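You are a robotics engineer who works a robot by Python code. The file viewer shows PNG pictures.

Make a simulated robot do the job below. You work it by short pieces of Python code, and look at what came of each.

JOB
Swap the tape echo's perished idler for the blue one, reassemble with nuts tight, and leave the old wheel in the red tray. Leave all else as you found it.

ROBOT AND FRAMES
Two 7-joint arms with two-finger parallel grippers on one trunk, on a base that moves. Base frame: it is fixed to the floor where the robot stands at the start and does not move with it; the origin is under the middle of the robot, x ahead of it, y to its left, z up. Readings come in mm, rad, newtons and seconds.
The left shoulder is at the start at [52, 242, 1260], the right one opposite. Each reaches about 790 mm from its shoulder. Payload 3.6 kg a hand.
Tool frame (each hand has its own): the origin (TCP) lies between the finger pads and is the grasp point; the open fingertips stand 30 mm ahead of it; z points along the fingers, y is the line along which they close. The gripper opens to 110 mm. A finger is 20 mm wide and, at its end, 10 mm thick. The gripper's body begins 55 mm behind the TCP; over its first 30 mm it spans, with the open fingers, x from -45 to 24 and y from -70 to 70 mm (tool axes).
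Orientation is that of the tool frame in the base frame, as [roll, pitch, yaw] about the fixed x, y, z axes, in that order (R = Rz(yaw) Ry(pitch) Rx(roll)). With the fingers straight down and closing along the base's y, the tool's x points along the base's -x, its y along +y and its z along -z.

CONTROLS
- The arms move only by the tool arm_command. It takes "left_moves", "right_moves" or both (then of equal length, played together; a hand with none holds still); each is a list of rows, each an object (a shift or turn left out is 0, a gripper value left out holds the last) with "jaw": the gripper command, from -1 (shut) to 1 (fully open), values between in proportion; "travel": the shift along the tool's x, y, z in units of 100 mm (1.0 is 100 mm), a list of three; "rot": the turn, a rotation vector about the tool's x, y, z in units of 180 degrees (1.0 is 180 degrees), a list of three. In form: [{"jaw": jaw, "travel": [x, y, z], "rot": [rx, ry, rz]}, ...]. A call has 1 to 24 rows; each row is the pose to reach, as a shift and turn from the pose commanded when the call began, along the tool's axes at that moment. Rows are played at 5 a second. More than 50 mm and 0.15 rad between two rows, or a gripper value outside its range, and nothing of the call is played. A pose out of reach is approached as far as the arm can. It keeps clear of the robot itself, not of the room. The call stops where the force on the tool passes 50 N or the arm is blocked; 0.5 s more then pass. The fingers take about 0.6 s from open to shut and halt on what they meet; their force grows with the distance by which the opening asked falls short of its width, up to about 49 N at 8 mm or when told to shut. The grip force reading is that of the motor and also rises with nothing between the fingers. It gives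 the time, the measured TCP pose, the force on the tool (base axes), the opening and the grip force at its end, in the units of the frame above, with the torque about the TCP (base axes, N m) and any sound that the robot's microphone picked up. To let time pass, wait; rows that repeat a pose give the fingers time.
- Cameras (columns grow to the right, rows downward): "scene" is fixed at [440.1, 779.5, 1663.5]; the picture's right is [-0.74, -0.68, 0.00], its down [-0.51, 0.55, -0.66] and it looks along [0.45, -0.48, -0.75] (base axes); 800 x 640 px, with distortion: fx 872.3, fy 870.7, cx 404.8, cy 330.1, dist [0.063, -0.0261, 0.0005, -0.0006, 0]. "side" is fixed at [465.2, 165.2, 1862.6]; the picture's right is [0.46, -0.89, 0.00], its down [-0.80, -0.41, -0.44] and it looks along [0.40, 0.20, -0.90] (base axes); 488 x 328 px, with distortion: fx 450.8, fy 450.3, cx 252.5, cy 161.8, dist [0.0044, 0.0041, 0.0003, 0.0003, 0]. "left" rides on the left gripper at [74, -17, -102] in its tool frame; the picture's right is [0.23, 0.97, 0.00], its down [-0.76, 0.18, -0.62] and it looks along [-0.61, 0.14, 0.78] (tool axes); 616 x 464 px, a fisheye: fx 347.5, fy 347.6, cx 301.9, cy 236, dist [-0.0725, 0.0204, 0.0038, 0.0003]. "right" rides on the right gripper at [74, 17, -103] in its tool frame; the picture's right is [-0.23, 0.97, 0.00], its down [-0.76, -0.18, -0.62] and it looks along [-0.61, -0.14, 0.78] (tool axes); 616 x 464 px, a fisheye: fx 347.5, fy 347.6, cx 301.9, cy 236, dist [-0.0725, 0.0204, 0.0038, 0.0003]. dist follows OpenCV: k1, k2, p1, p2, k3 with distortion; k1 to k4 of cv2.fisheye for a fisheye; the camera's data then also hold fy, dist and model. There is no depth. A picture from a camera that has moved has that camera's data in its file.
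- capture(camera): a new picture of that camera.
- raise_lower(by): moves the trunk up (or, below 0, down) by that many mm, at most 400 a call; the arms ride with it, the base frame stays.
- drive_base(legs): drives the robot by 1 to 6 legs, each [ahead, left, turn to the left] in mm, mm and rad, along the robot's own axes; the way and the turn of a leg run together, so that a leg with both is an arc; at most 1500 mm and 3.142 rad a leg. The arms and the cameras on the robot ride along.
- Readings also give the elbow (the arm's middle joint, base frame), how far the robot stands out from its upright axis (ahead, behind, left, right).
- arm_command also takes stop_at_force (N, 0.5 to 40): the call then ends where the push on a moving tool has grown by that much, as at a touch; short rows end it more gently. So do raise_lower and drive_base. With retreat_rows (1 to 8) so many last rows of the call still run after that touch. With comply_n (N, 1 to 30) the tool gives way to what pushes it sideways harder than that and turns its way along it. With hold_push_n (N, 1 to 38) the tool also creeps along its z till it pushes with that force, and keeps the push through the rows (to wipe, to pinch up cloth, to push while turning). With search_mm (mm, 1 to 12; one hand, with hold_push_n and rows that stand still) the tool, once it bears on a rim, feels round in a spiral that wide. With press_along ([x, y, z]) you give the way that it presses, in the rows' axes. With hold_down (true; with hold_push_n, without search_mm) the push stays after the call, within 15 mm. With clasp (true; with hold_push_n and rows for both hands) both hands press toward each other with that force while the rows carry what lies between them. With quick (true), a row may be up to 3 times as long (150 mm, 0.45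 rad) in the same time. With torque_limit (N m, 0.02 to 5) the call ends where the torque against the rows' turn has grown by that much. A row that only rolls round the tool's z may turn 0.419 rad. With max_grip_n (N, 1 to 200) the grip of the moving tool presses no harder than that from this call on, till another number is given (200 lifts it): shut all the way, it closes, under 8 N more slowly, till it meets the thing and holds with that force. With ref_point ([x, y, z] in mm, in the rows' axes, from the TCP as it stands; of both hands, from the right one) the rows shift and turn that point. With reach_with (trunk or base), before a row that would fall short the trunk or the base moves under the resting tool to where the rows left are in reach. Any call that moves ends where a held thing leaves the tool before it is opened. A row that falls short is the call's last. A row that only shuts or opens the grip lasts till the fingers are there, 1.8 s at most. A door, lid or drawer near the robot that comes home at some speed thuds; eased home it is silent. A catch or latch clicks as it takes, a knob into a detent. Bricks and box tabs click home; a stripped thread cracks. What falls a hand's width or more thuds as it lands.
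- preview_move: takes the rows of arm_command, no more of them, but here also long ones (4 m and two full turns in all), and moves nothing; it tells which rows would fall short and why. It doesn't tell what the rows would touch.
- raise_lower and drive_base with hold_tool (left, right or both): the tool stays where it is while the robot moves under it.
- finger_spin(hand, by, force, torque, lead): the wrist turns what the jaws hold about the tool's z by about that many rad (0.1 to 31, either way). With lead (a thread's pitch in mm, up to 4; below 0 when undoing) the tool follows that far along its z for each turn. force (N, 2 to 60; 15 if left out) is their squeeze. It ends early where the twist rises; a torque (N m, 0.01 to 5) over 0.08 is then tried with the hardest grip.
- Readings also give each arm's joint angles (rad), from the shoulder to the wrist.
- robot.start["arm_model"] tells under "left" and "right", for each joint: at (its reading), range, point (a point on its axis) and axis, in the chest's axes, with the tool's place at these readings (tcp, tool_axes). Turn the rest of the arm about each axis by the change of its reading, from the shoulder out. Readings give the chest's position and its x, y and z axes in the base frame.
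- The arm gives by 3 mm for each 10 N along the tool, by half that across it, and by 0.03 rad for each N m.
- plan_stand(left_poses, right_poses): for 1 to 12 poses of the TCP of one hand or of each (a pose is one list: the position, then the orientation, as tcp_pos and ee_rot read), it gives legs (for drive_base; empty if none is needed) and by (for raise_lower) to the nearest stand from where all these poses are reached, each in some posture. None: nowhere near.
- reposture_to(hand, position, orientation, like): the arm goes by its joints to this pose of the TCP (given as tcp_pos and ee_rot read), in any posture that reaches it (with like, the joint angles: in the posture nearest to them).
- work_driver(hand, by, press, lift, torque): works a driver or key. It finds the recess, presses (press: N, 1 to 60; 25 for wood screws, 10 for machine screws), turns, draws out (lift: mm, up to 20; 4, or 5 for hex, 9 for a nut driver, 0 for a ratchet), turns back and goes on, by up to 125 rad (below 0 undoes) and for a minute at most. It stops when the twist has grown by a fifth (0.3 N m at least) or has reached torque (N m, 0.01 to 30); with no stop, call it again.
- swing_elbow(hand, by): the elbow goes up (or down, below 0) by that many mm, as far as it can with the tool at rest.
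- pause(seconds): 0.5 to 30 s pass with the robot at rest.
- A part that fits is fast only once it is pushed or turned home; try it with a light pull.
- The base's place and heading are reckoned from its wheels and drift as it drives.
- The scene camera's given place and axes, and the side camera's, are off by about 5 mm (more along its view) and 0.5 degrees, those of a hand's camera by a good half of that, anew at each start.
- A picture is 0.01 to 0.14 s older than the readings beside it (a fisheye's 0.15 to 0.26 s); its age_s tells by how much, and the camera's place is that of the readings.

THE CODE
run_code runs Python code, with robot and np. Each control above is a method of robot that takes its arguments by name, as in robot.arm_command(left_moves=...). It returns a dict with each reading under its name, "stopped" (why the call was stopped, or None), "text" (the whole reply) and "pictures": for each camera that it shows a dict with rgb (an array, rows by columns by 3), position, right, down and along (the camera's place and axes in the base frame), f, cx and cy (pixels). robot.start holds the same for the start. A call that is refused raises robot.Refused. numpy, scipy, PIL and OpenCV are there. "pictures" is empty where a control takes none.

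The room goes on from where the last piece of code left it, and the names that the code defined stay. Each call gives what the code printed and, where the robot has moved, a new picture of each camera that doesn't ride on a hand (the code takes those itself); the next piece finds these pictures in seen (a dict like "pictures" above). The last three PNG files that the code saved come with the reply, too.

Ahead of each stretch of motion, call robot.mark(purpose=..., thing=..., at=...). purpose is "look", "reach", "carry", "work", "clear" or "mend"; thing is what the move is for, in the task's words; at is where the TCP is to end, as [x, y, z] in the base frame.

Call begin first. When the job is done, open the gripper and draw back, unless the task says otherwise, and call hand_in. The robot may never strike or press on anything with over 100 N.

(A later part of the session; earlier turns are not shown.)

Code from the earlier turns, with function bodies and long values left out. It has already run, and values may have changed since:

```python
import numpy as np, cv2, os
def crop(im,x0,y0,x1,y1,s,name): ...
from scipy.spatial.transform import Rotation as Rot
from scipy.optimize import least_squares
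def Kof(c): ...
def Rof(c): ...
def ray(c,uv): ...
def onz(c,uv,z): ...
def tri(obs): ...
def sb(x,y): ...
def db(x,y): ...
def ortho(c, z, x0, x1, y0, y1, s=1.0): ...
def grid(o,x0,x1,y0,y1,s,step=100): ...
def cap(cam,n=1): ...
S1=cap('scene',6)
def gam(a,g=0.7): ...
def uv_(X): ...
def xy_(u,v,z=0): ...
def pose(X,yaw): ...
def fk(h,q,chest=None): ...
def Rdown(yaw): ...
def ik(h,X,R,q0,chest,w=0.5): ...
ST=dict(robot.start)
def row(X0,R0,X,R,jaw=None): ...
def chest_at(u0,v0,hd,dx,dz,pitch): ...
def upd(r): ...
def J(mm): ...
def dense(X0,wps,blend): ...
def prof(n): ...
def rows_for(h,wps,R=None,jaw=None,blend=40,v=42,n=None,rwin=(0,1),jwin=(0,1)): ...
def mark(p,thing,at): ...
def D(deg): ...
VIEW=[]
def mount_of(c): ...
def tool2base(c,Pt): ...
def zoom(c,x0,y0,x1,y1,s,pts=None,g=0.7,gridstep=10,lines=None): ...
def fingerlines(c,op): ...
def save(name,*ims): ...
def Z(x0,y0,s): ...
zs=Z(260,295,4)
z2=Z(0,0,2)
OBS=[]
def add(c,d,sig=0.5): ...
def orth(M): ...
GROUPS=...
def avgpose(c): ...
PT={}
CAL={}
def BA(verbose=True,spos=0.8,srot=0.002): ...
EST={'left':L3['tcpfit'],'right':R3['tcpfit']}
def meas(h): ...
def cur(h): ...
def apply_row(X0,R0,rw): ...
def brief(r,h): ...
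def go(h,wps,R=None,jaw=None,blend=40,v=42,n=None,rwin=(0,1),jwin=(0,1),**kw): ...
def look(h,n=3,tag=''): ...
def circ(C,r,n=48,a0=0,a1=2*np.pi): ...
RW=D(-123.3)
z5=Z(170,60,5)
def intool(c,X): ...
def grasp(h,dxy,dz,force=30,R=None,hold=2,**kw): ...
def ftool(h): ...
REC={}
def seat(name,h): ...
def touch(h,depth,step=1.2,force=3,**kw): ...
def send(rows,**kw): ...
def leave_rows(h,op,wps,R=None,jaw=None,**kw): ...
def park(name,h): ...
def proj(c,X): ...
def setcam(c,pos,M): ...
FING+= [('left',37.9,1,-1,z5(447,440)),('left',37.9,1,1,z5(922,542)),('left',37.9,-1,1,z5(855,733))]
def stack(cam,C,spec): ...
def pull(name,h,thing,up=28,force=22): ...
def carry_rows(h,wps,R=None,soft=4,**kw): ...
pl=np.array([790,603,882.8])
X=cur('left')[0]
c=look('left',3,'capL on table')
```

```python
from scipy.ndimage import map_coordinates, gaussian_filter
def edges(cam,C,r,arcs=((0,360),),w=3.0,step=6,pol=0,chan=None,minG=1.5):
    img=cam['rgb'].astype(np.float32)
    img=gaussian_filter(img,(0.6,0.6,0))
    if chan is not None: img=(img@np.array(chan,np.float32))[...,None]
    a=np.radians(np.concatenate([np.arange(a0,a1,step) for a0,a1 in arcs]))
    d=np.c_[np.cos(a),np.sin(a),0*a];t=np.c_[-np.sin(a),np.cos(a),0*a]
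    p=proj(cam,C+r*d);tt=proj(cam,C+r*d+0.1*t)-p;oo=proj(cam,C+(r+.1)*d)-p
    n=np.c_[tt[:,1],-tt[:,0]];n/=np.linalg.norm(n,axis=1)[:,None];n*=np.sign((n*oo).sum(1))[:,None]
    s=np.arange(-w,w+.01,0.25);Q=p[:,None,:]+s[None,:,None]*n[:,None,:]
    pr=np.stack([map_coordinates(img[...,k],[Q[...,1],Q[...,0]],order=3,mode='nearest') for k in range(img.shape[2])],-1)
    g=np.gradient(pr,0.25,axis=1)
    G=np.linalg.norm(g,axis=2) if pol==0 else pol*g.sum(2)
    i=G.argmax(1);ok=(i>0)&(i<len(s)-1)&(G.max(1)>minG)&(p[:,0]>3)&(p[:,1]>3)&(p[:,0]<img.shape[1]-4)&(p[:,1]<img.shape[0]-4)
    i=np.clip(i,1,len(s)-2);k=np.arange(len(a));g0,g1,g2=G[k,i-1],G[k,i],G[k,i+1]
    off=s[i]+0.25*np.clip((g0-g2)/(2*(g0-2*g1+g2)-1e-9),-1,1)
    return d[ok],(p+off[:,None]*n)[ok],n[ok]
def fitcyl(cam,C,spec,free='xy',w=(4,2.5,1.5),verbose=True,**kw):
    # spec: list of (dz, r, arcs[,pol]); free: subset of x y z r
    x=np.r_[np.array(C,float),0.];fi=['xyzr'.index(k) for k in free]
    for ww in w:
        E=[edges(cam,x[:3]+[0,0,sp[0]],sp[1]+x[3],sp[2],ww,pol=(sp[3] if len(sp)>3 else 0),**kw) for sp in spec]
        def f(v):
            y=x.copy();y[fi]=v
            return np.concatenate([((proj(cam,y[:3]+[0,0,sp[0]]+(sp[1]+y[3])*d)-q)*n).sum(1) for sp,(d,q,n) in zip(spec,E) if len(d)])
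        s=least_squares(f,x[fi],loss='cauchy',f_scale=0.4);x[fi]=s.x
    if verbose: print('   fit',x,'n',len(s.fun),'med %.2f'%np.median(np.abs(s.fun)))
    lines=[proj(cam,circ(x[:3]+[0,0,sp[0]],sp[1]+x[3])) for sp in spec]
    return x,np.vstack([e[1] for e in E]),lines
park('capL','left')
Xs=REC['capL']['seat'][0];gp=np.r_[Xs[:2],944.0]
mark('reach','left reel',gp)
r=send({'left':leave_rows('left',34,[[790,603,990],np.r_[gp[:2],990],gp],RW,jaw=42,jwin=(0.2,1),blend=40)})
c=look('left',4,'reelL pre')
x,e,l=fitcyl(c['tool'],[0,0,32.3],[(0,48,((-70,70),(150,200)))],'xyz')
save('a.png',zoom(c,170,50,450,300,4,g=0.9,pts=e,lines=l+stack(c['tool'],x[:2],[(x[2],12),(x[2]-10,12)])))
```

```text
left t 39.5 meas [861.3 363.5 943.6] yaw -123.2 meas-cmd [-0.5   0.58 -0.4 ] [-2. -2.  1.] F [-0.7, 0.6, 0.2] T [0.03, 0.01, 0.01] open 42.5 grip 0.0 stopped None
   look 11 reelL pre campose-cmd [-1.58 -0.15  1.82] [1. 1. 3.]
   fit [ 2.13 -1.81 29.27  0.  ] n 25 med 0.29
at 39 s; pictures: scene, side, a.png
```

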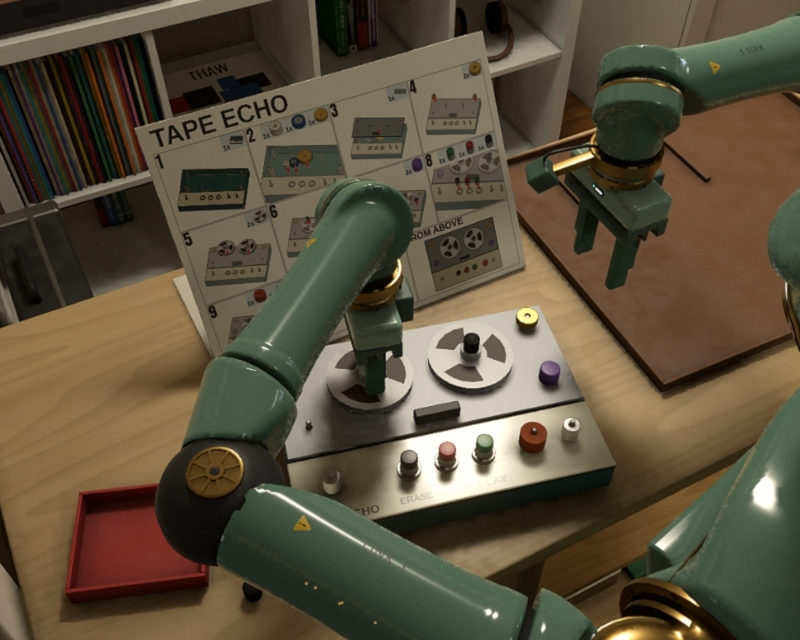

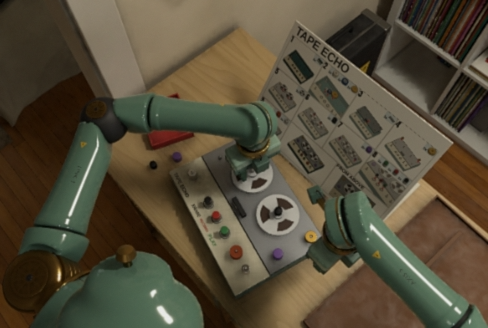

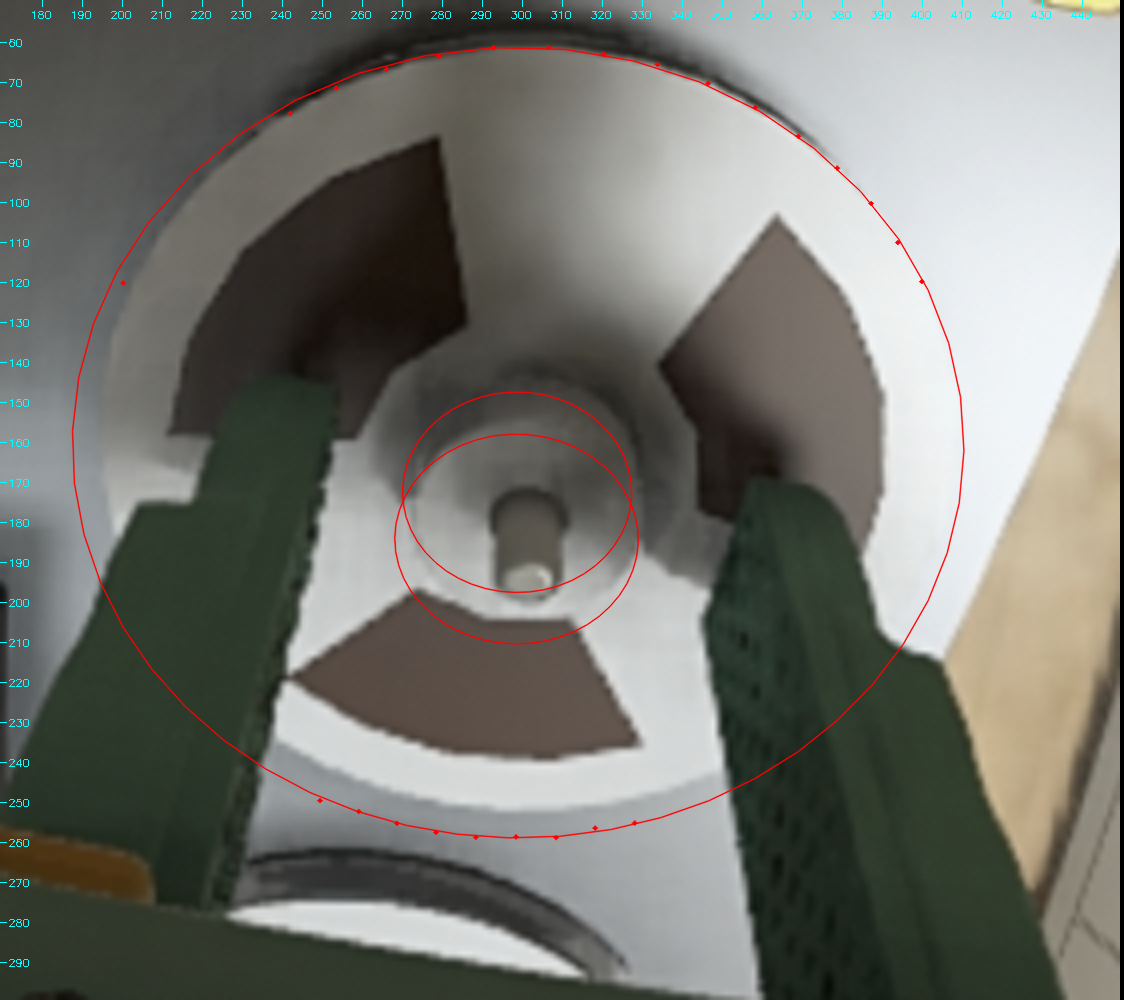

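```python
z4=Z(170,50,4)
add(VIEW[7],{k:z5(*p) for k,p in dict(w5=(812,714),w6=(948,147)).items()})
add(c,{k:z4(*p) for k,p in dict(w1=(440,134),w2=(166,435),w3=(286,679),w5=(642,746),w6=(778,213),spL=(527,581)).items()})
add(S1,{k:zs(*p) for k,p in dict(w5=(537,231),w6=(301,291)).items()})
GROUPS[6]+=['w5','w6']
PT['spL']=np.r_[PT['capL'][:2],934]
sc=cap('scene',1)
OBS[:]=[o for o in OBS if o[1]!='spL']
sd=BA()
print(c['tcpfit'][0],Rot.from_matrix(c['tcpfit'][1]@RW.T).as_rotvec()*1000)
W=np.array([PT['w%d'%i] for i in range(1,7)]);ctr=W.mean(0);print(ctr,np.linalg.norm(W-ctr,axis=1),intool(c,ctr),intool(c,PT['capL']))
for z in [930,932,934,936]: print(z,onz(c['fit'],z4(527,581),z))
print(onz(c['fit'],z4(529,522),921.7))
```

```text
cost 54.22999332237954 mounts [-4.97  0.76  2.57 -5.15  1.14 -0.29 -3.22  0.75  0.78  0.75 -1.21 -1.67] sd [0.62 0.52 0.88 3.71 3.18 2.12 0.74 0.61 0.93 4.42 3.6  2.7 ] fing [-0.11  1.15 -0.04]
[ 0.06  0.22 -0.84 -0.35  0.46  0.3  -0.76  1.59  0.13  0.69  0.11  1.16  0.58  1.13 -0.7  -1.47  0.81 -0.52 -0.89 -1.13  0.34  0.25  0.11 -0.24  0.3  -1.4
  0.17  0.46 -0.22 -0.21 -0.01 -0.41]
S [-11.59  -4.41   8.52   5.73   1.18  -1.26] rms 0.33 []
D [-1.95 -5.98  3.85 -2.14  0.99  3.26] rms 0.43 [('dBR', [-0.3, -1.3])]
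arrive [ 0.11  0.7  -0.51 -0.17 -0.49  0.55] rms 0.33 []
arrive [ 0.05  0.42  0.34 -0.   -0.2  -0.25] rms 0.29 []
purL hover [ 0.72 -1.24 -0.9   1.05  0.14 -0.4 ] rms 0.35 []
capL hover [ 0.06  0.05 -0.07  0.11  0.14  0.25] rms 0.19 []
reelL pre [-0.87 -0.02  1.09 -0.08  0.08  0.17] rms 0.17 []
[859.88 363.12 945.8 ] [-0.53 -0.35  2.35]
[860.47 364.78 910.88] [39.69 40.08 39.72 40.03 39.86 39.83] [ 1.72 -0.44 34.92] [ 1.21 -0.69  9.04]
930 [859.75 363.34 930.  ]
932 [860.17 364.5  932.  ]
934 [860.6  365.65 934.  ]
936 [861.02 366.8  936.  ]
[860.63 365.12 921.7 ]
at 39 s; pictures: none, as the robot has not moved
```

```python
r=grasp('left',(1.6,-0.45),3.0,force=30);print(ftool('left'))
c=look('left',4,'reelL grip')
if abs(ST['left_opening']-23)<3 and np.linalg.norm(ST['left_ft_force'])<7:
    r,c2=pull('reelL','left','left reel',up=42,force=15)
    save('a.png',zoom(c,170,50,450,300,3,g=0.9),zoom(c2,170,50,450,300,3,g=0.9))
```

```text
left t 41.5 meas [860.8 365.7 941.1] yaw -123.2 meas-cmd [-1.5   1.19  0.1 ] [-2. -1.  1.] F [-0.1, -1.2, 2.1] T [-0.01, -0.09, -0.06] open 22.7 grip 28.4 stopped None
(array([-1.06,  0.58, -2.1 ]), array([-0.08,  0.04,  0.06]))
   look 12 reelL grip campose-cmd [-1.52  0.85  1.45] [2. 3. 1.]
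left t 43.8 meas [861.3 365.4 981.2] yaw -123.2 meas-cmd [-0.98  1.07 -1.8 ] [1. 3. 2.] F [-0.2, 0.1, -0.7] T [0.02, -0.05, -0.02] open 22.7 grip 28.4 stopped None
   look 13 reelL lifted campose-cmd [-0.49  1.1  -0.14] [5. 4. 2.]
at 44 s; pictures: scene, side, a.png
```

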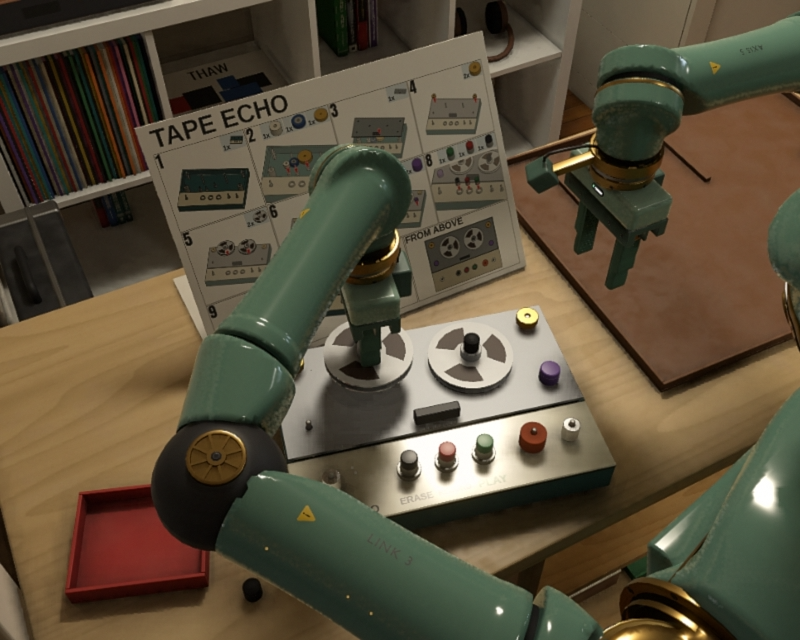

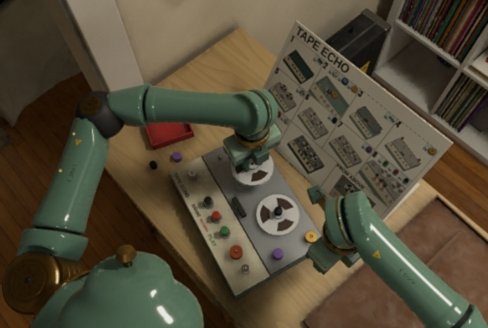

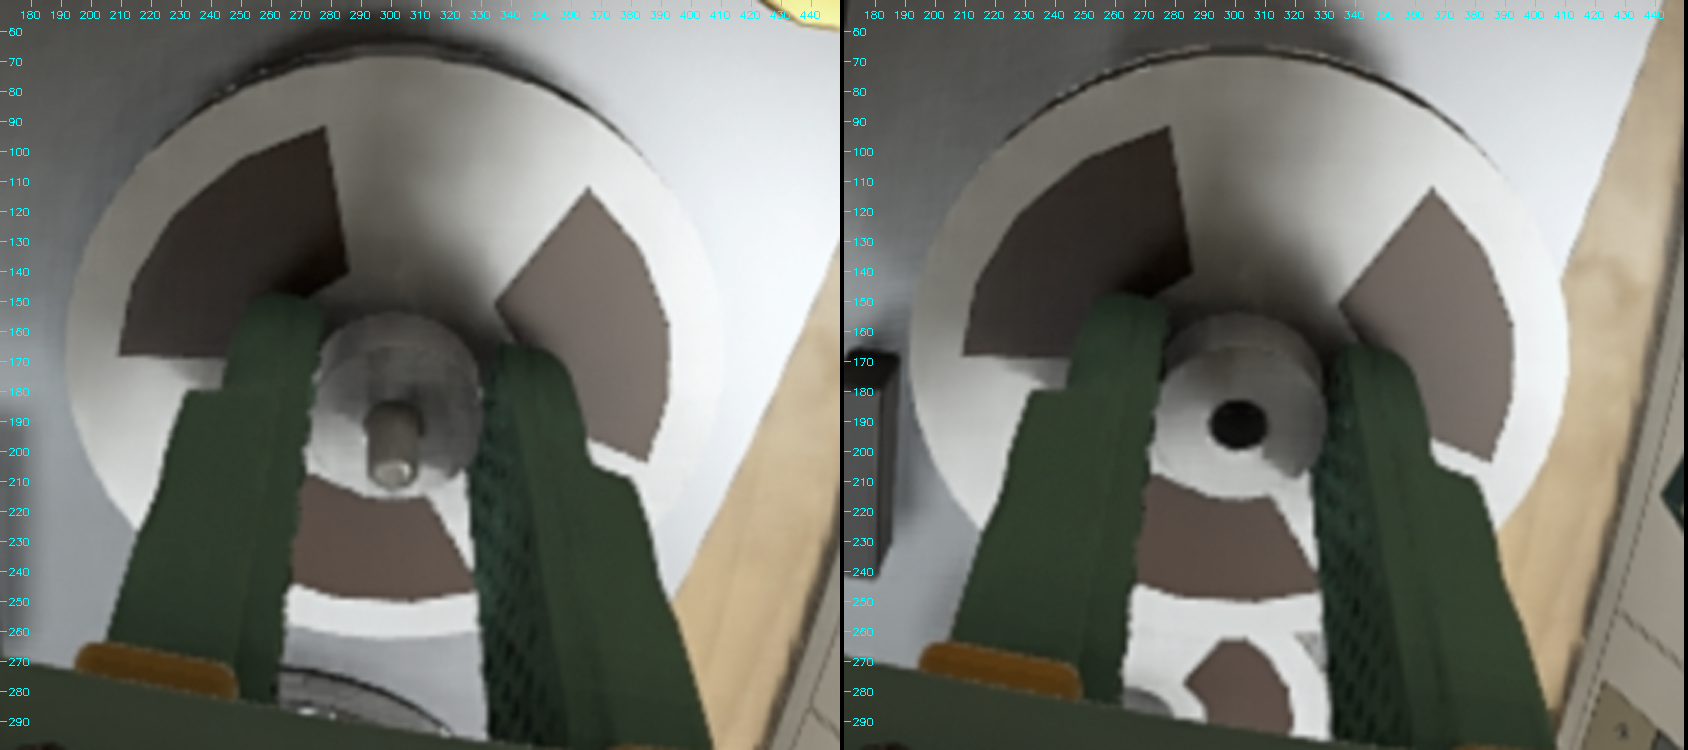

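```python
pl=np.array([985,533,890.4]);X=cur('left')[0]
rows=carry_rows('left',[np.r_[pl[:2],X[2]+5],pl],blend=35)
print(robot.preview_move(left_moves=rows)['text'])
mark('carry','left reel',pl)
r=send({'left':rows})
c=look('left',3,'reelL on table')
save('a.png',zoom(c,100,0,520,310,3,g=0.8))
```

```text
every row is in reach
left t 46.4 meas [984.5 534.2 889.9] yaw -123.2 meas-cmd [-0.5  1.2 -0.5] [-1.  1.  2.] F [0.3, 0.2, 2.4] T [0.06, 0.05, -0.05] open 22.7 grip 28.2 stopped None
   look 14 reelL on table campose-cmd [-0.63  1.1   2.35] [2. 3. 4.]
at 46 s; pictures: scene, side, a.png
```

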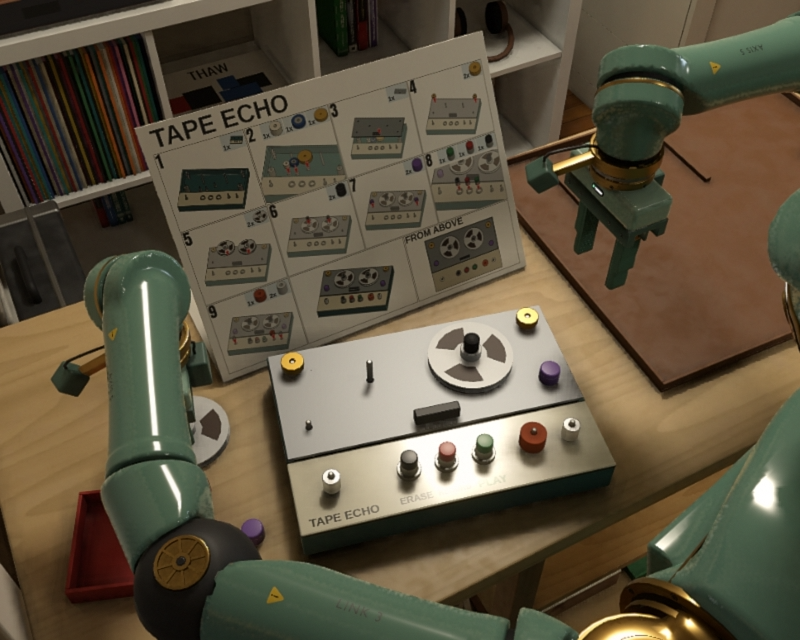

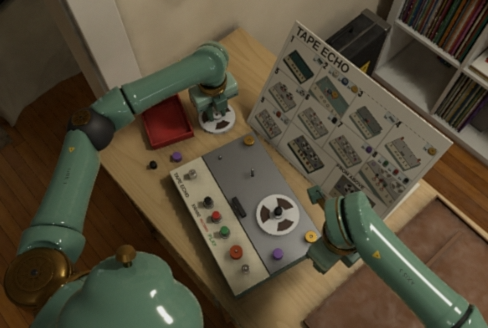

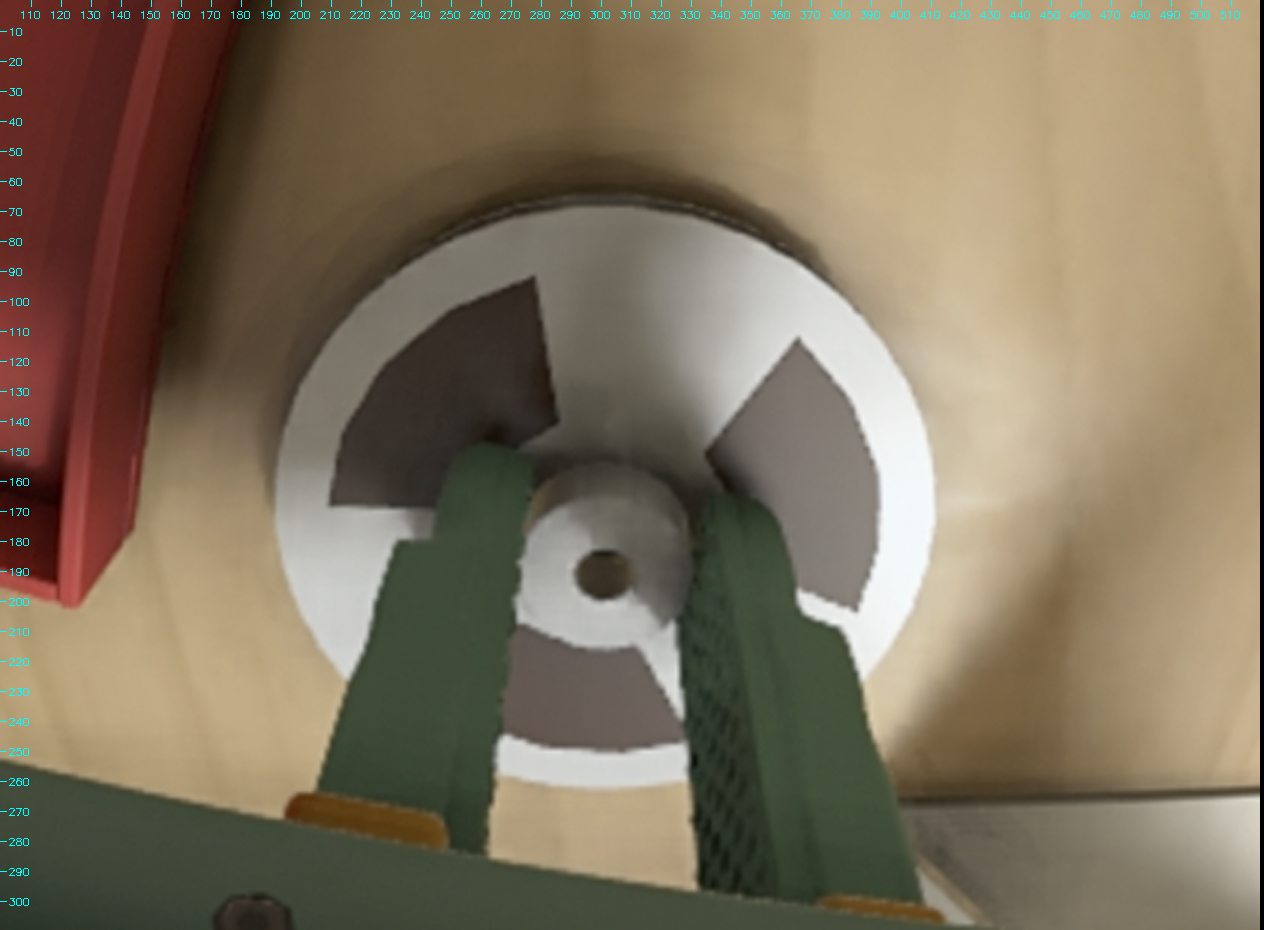

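```python
park('reelL','left')
hov=np.array([PT['nutL'][0]+1,PT['nutL'][1]-1,956])
mark('reach','left nut',hov-[0,0,23])
r=send({'left':leave_rows('left',42,[[985,533,968],np.r_[hov[:2],968],hov],RW,jaw=44,blend=30,v=36)})
c=look('left',4,'nutL hover')
save('a.png',zoom(c,170,30,450,300,5,g=1.0,lines=stack(c['cal'],PT['nutL'][:2],[(PT['nutL'][2],13.5),(901,13.5)])))
crop(gam(c['rgb'],.9),0,0,616,464,2,'b.png')
```

```text
left t 49.0 meas [934.9 412.  955.4] yaw -123.2 meas-cmd [-0.82  1.13 -0.6 ] [-1.  4.  2.] F [1.1, 0.2, 0.1] T [0.02, -0.02, 0.02] open 44.0 grip 0.0 stopped None
   look 15 nutL hover campose-cmd [-1.88  2.4   0.8 ] [-0.  3.  0.]
at 49 s; pictures: scene, side, a.png, b.png
```

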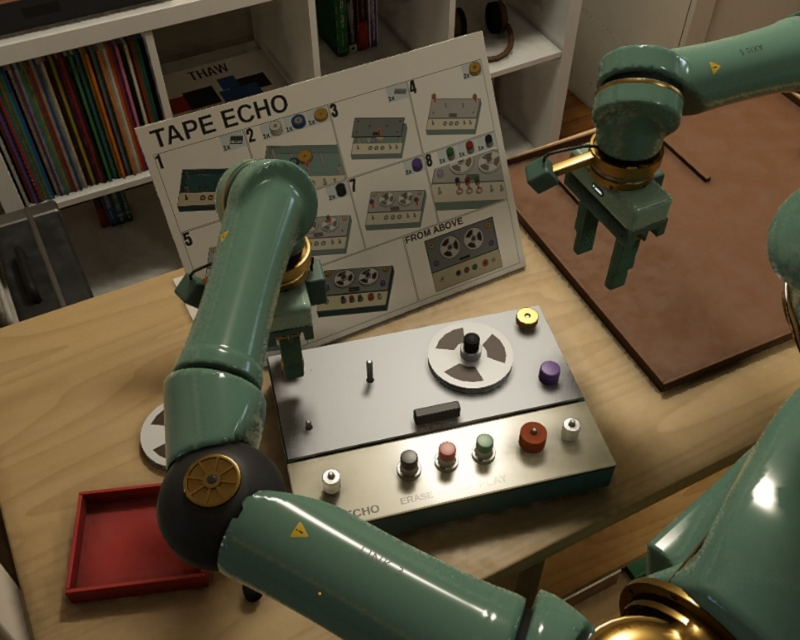

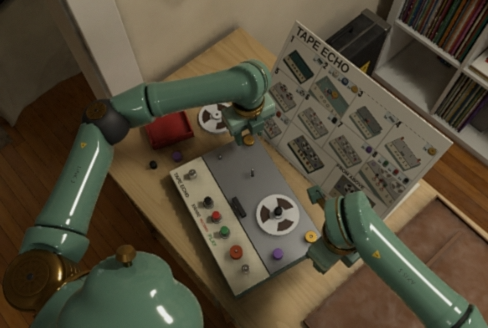

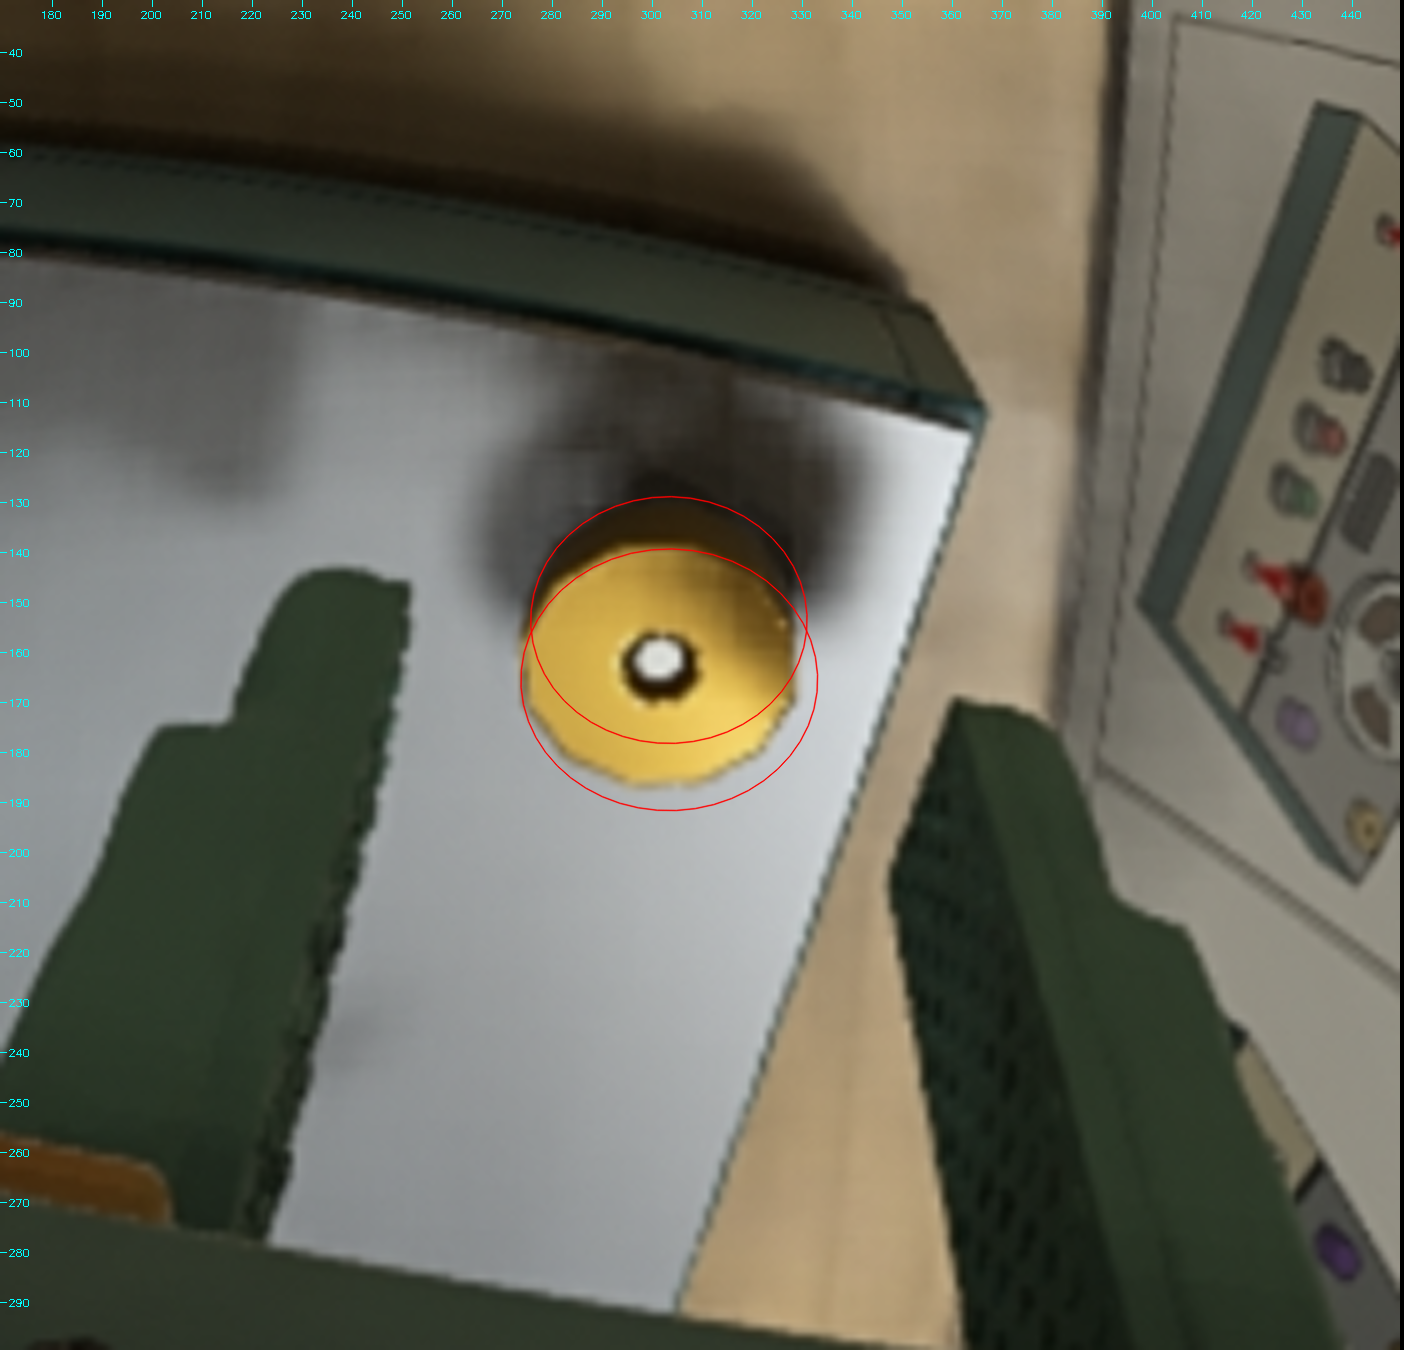

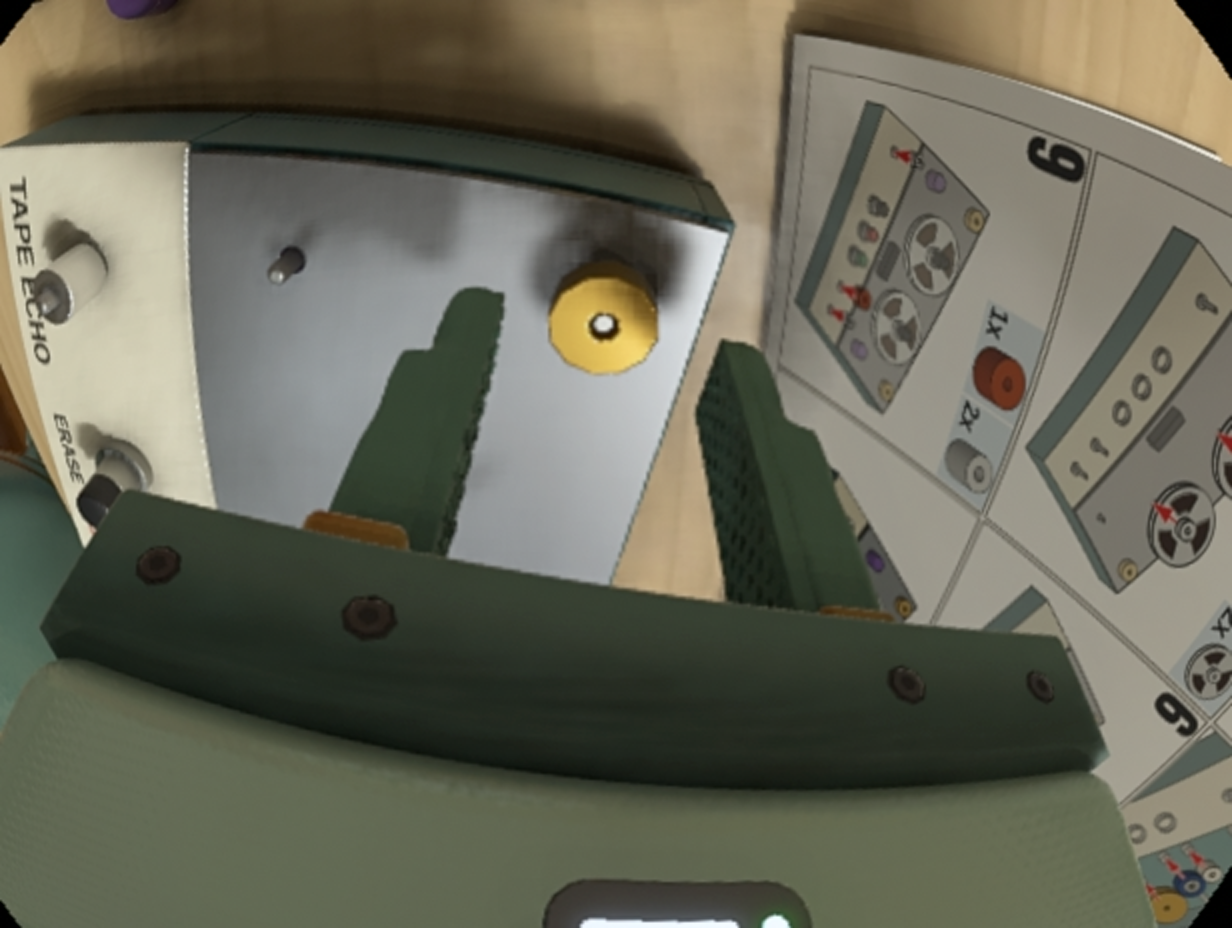

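```python
zn=Z(170,30,5)
add(c,{k:zn(*p) for k,p in dict(nutL=(660,665),dBL=(974,431)).items()},0.35)
add(c,{k:z2(*p) for k,p in dict(dFL=(190,154),pBL=(188,142)).items()},0.7)
add(c,dict(shBL=z2(796,35)),1.2)
FING+= [('left',44,1,-1,zn(411,582)),('left',44,1,1,zn(955,697)),('left',44,-1,1,zn(889,878))]
sd=BA()
for k in ['purL','nutL','capL','dFL','dBL','pFL','w1','purR','nutR','shBL']: print(k,PT[k],sd[k])
print(c['tcpfit'][0],intool(c,PT['nutL']),Rot.from_matrix(c['tcpfit'][1]@RW.T).as_rotvec()*1000)
c['tool']=setcam(c,*CAL['left'])
x,e,l=fitcyl(c['tool'],intool(c,PT['nutL']),[(0,12.5,((0,360),))],'xyr',chan=(1,0,-1))
save('a.png',zoom(c,260,110,345,200,8,g=0.9,pts=e,lines=l))
```

```text
cost 63.423264291640706 mounts [-5.12  0.94  2.38 -6.06  2.09  0.06 -3.26  0.76  0.79  0.69 -1.04 -1.84] sd [0.62 0.48 0.86 3.75 2.99 2.01 0.73 0.61 0.9  4.41 3.54 2.67] fing [-0.16  1.17 -0.04]
[ 0.14  0.04 -0.75 -0.78  0.44  0.16 -0.66  1.28  0.14  0.77  0.05  1.04  0.65  1.18 -0.69 -1.38  0.74 -0.62 -0.82 -1.1   0.31  0.07  0.09 -0.4   0.38 -1.76
  0.14  0.27 -0.24 -0.37  0.07 -0.77  0.04  0.55 -0.05  0.24 -0.29  1.56]
S [-11.99  -3.99   8.41   5.55   1.16  -1.14] rms 0.35 [('hbFL', [0.8, 1.3])]
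D [-1.97 -6.86  3.87 -2.33  1.95  3.43] rms 0.43 []
arrive [ 0.07  0.9  -0.73  0.09 -0.53  0.6 ] rms 0.33 []
arrive [-0.02  0.42  0.28  0.   -0.14 -0.17] rms 0.27 []
purL hover [ 0.72 -1.08 -1.33  1.15  0.25 -0.5 ] rms 0.34 []
capL hover [ 0.01  0.26 -0.48 -0.    0.14  0.96] rms 0.22 []
reelL pre [-0.92  0.22  0.72 -0.03  0.09  0.26] rms 0.17 []
nutL hover [ 0.19 -0.74  1.51  0.07  0.28 -0.35] rms 0.49 []
purL [864.15 454.36 916.35] [0.46 0.62 1.19]
nutL [934.5  412.24 914.09] [0.49 0.62 1.14]
capL [859.87 364.62 936.38] [0.46 0.71 1.23]
dFL [851.06 497.06 899.32] [0.49 0.59 1.15]
dBL [969.1  419.72 899.34] [0.6  0.65 1.15]
pFL [779.   545.61 894.53] [0.64 0.69 1.16]
w1 [865.48 404.28 910.51] [0.43 0.57 1.13]
purR [715.78 228.26 916.35] [0.79 0.87 1.19]
nutR [782.72 181.15 914.09] [0.76 0.92 1.15]
shBL [1010.12  458.37  854.14] [1.23 0.89 2.21]
[934.56 411.89 957.61] [ 0.36 -0.13 43.52] [-0.65  3.51  1.04]
   fit [ 0.2  -0.22 43.52 -0.03] n 60 med 0.25
at 49 s; pictures: a.png
```

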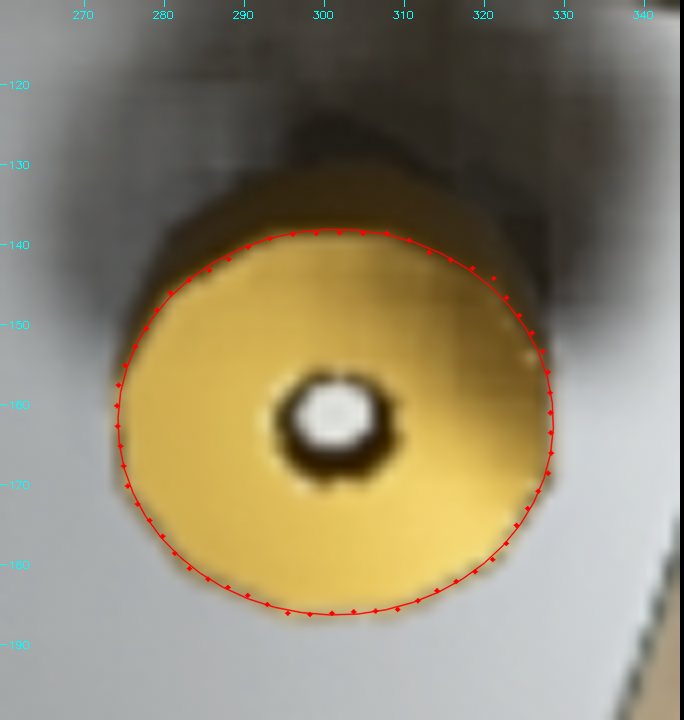

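```python
r=grasp('left',(0.2,-0.2),24,force=45,hold=3);print(ftool('left'))
c=look('left',4,'nutL grip');seat('nutL','left')
def twist(h,a,n=1,still=3,dz=0,**kw):
    X0,R0=cur(h)
    rows=[{'rot':[0,0,a*(i+1)/n/np.pi],'travel':[0,0,dz*(i+1)/n/100]} for i in range(n)]
    return send({h:rows+[rows[-1]]*still},**kw)
if np.linalg.norm(ST['left_ft_force'])<8:
    mark('work','left nut',cur('left')[0])
    for a in [-0.015,-0.025,-0.06]:
        r=twist('left',a,1,3)
c2=look('left',4,'nutL cracked')
save('a.png',zoom(c,240,120,360,240,6,g=0.8),zoom(c2,240,120,360,240,6,g=0.8))
```

```text
left t 50.9 meas [933.8 411.5 930.5] yaw -123.2 meas-cmd [-1.86  0.35 -1.5 ] [-1.  4.  1.] F [-3.6, 2.3, -0.6] T [-0.02, -0.01, -0.01] open 24.8 grip 48.9 stopped None
(array([-0.05, -4.27,  0.6 ]), array([-0.02, -0.01,  0.01]))
   look 16 nutL grip campose-cmd [-2.19  1.92  0.99] [2. 6. 0.]
left t 51.8 meas [933.8 411.5 930.5] yaw -122.8 meas-cmd [-1.86  0.35 -1.5 ] [-3.  3. -7.] F [-2.4, 0.1, 0.9] T [-0.01, 0.03, -0.03] open 24.8 grip 48.7 stopped None
left t 52.7 meas [933.8 411.5 930.6] yaw -121.3 meas-cmd [-1.86  0.35 -1.4 ] [-2.  4. -5.] F [-2.7, 1.2, -0.9] T [0.0, -0.01, -0.04] open 24.8 grip 48.7 stopped None
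left t 53.6 meas [933.7 411.5 930.6] yaw -118.0 meas-cmd [-1.96  0.35 -1.4 ] [-2.  3. -8.] F [-3.7, 0.8, 0.3] T [-0.04, -0.02, -0.05] open 24.8 grip 49.3 stopped None
   look 17 nutL cracked campose-cmd [-0.61 -0.53 -0.71] [ 0.  5. -9.]
at 54 s; pictures: scene, side, a.png
```

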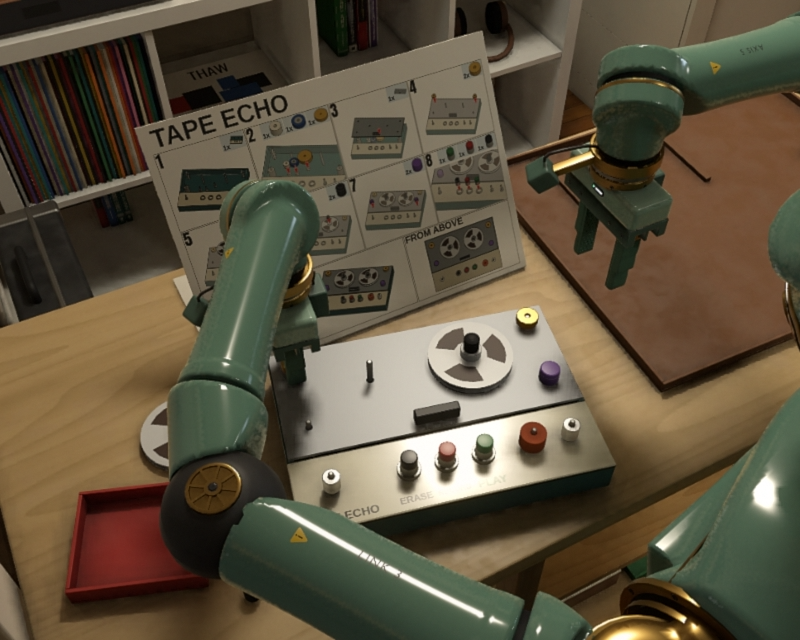

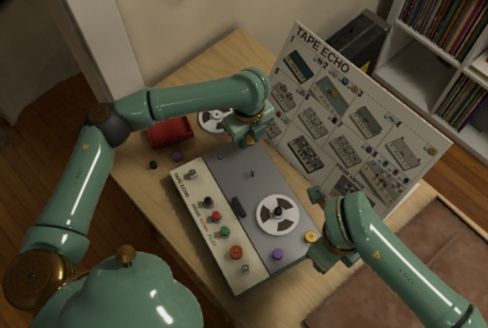

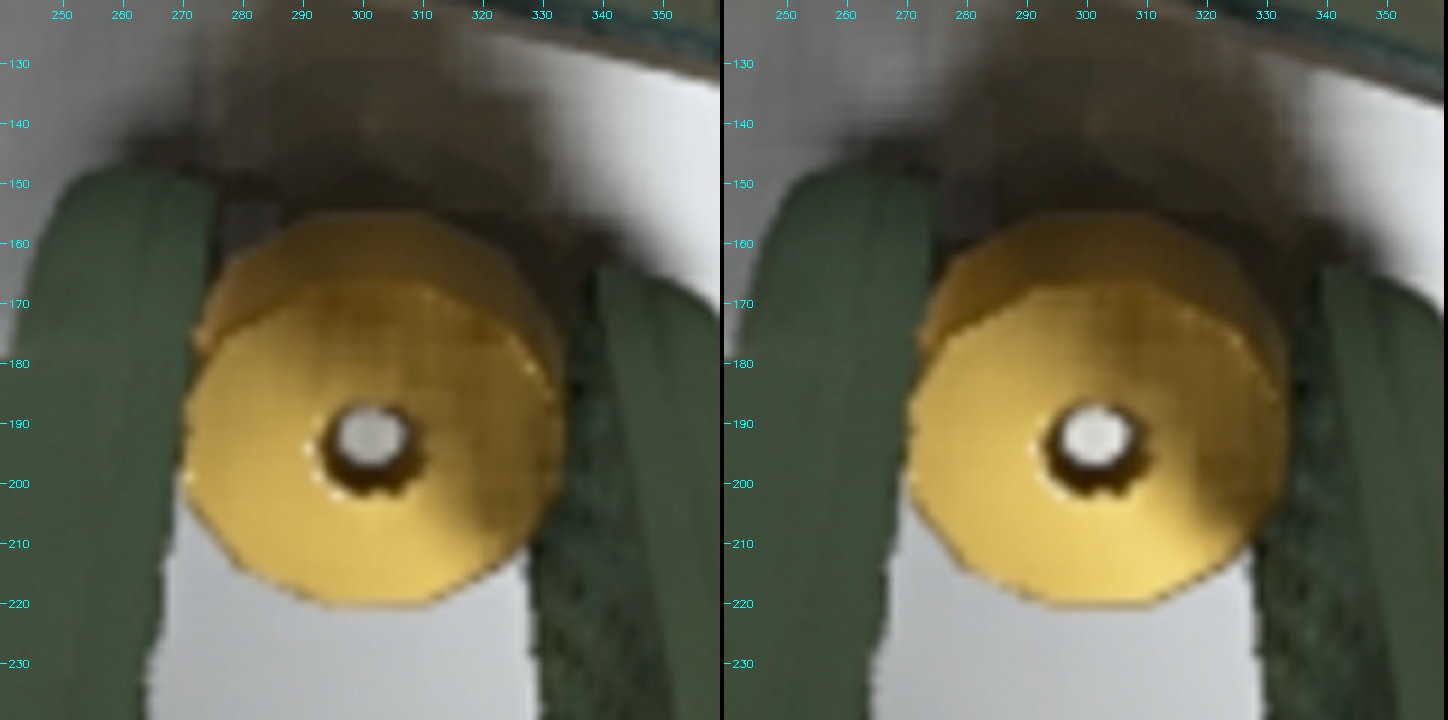

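```python
def spin(h,**kw):
    r=upd(robot.finger_spin(hand=h,**kw));old=EST[h];EST[h]=meas(h);brief(r,h);print('  from',old[0],'joints',r[h+'_joint angles']);return r
mark('work','left nut',cur('left')[0]+[0,0,1])
r=spin('left',by=-6.283,force=20,lead=-1.0)
print(r['text'])
c3=look('left',4,'nutL 1 turn')
save('a.png',zoom(c2,240,120,360,240,6,g=0.8),zoom(c3,240,120,360,240,6,g=0.8))
```

```text
left t 75.9 meas [935.2 410.8 931.3] yaw 62.3 meas-cmd [0. 0. 0.] [0. 0. 0.] F [-0.1, -0.4, 0.0] T [-0.04, 0.0, 0.01] open 39.4 grip 0.0 stopped None
   >> fingers rolled: -6.283
   >> strokes: 3
  from [935.66 411.15 932.  ] joints [2.147, 0.45, -2.014, 1.33, 2.423, -1.632, 2.484]
t: 75.9
left_tcp_pos: [935.2, 410.8, 931.3]
left_ee_rot: [-3.139, -0.004, -2.054]
left_ft_force: [-0.1, -0.4, 0.0]
left_mean force: [0.44, 0.21, -0.21]
left_torque: [-0.04, 0.0, 0.01]
left_opening: 39.4
left_grip_force: 0.0
left_joint angles: [2.147, 0.45, -2.014, 1.33, 2.423, -1.632, 2.484]
left_elbow: [736.0, 619.2, 1170.8]
right_tcp_pos: [733.7, 131.0, 1020.6]
right_ee_rot: [-3.138, 0.002, 1.198]
right_ft_force: [-1.0, -0.3, -0.4]
right_mean force: [0.08, -0.03, -0.24]
right_torque: [-0.02, -0.01, -0.01]
right_opening: 50.0
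right_grip_force: 0.0
right_joint angles: [2.164, 0.632, -1.573, 1.967, -1.908, 2.026, -0.66]
right_elbow: [608.3, -129.5, 1179.7]
trunk travel left (down, up): [-206.0, 558.0]
robot x, y, heading: [306.2, 320.9, -0.136]
stands out: [672.0, 307.0, 431.0, 462.0]
chest position: [392.2, 307.9, 1092.5]
chest axes: [[0.9608, -0.1286, -0.2456], [0.1327, 0.9912, 0.0], [0.2434, -0.0326, 0.9694]]
fingers rolled: -6.283
strokes: 3
   look 18 nutL 1 turn campose-cmd [ 0.17 -0.78  2.99] [ 1. -4. -0.]
at 76 s; pictures: scene, side, a.png
```

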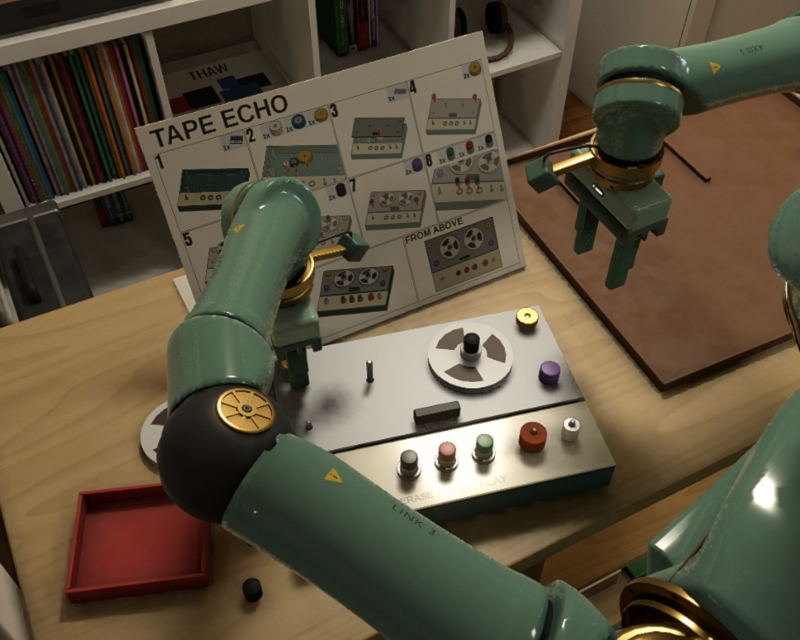

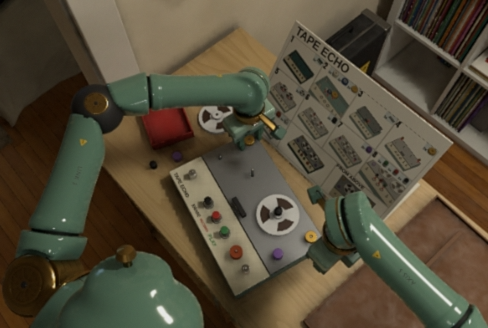

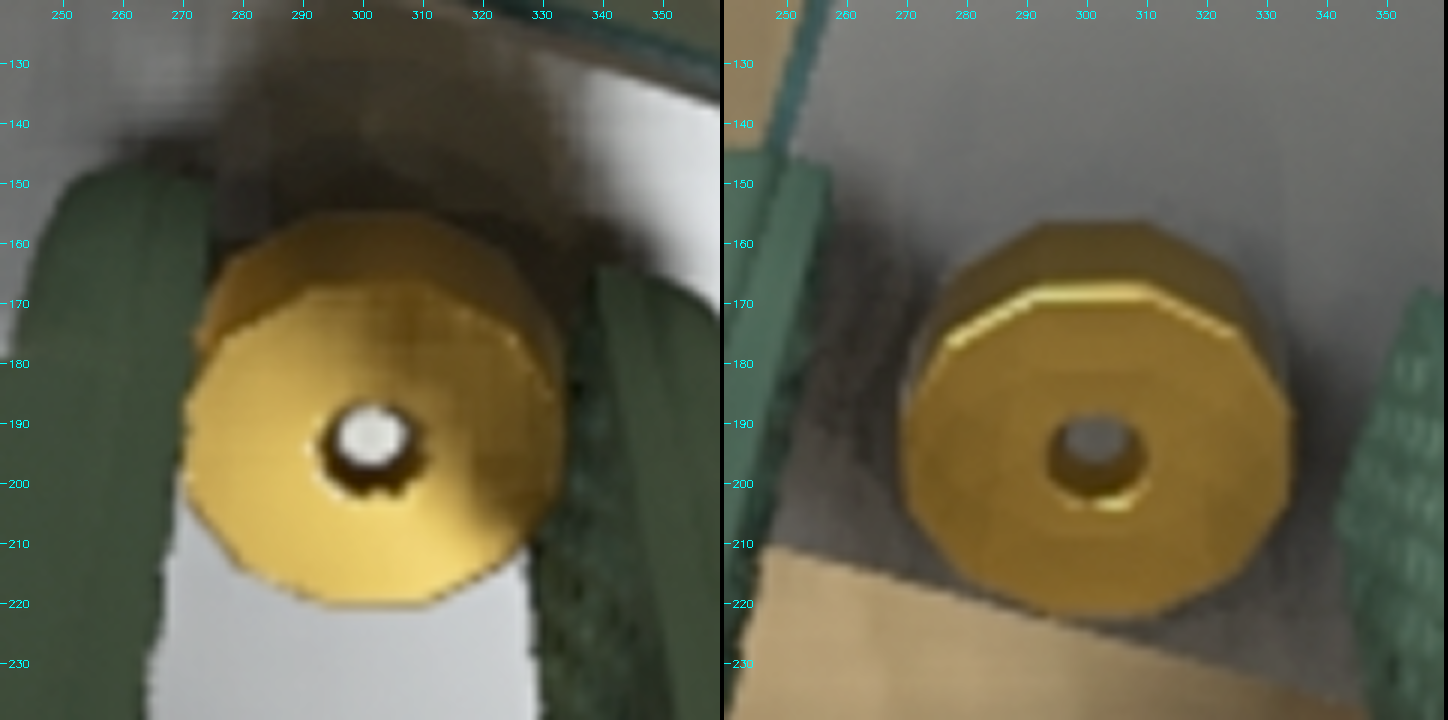

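```python
mark('work','left nut',cur('left')[0]+[0,0,5])
r=spin('left',by=-31,force=20,lead=-1.0)
c4=look('left',4,'nutL spun')
save('a.png',zoom(c3,240,120,360,240,6,g=0.8),zoom(c4,240,120,360,240,6,g=0.8))
```

```text
left t 140.8 meas [932.9 413.3 934.4] yaw 93.3 meas-cmd [0. 0. 0.] [0. 0. 0.] F [-0.1, -0.7, 0.9] T [0.02, 0.01, -0.02] open 39.4 grip 0.0 stopped None
   >> fingers rolled: -16.232
   >> strokes: 6
  from [935.2 410.8 931.3] joints [2.155, 0.445, -2.023, 1.319, 2.443, -1.644, 3.021]
   look 19 nutL spun campose-cmd [ 2.73 -1.71  2.18] [-1. -3.  2.]
at 141 s; pictures: scene, side, a.png
```

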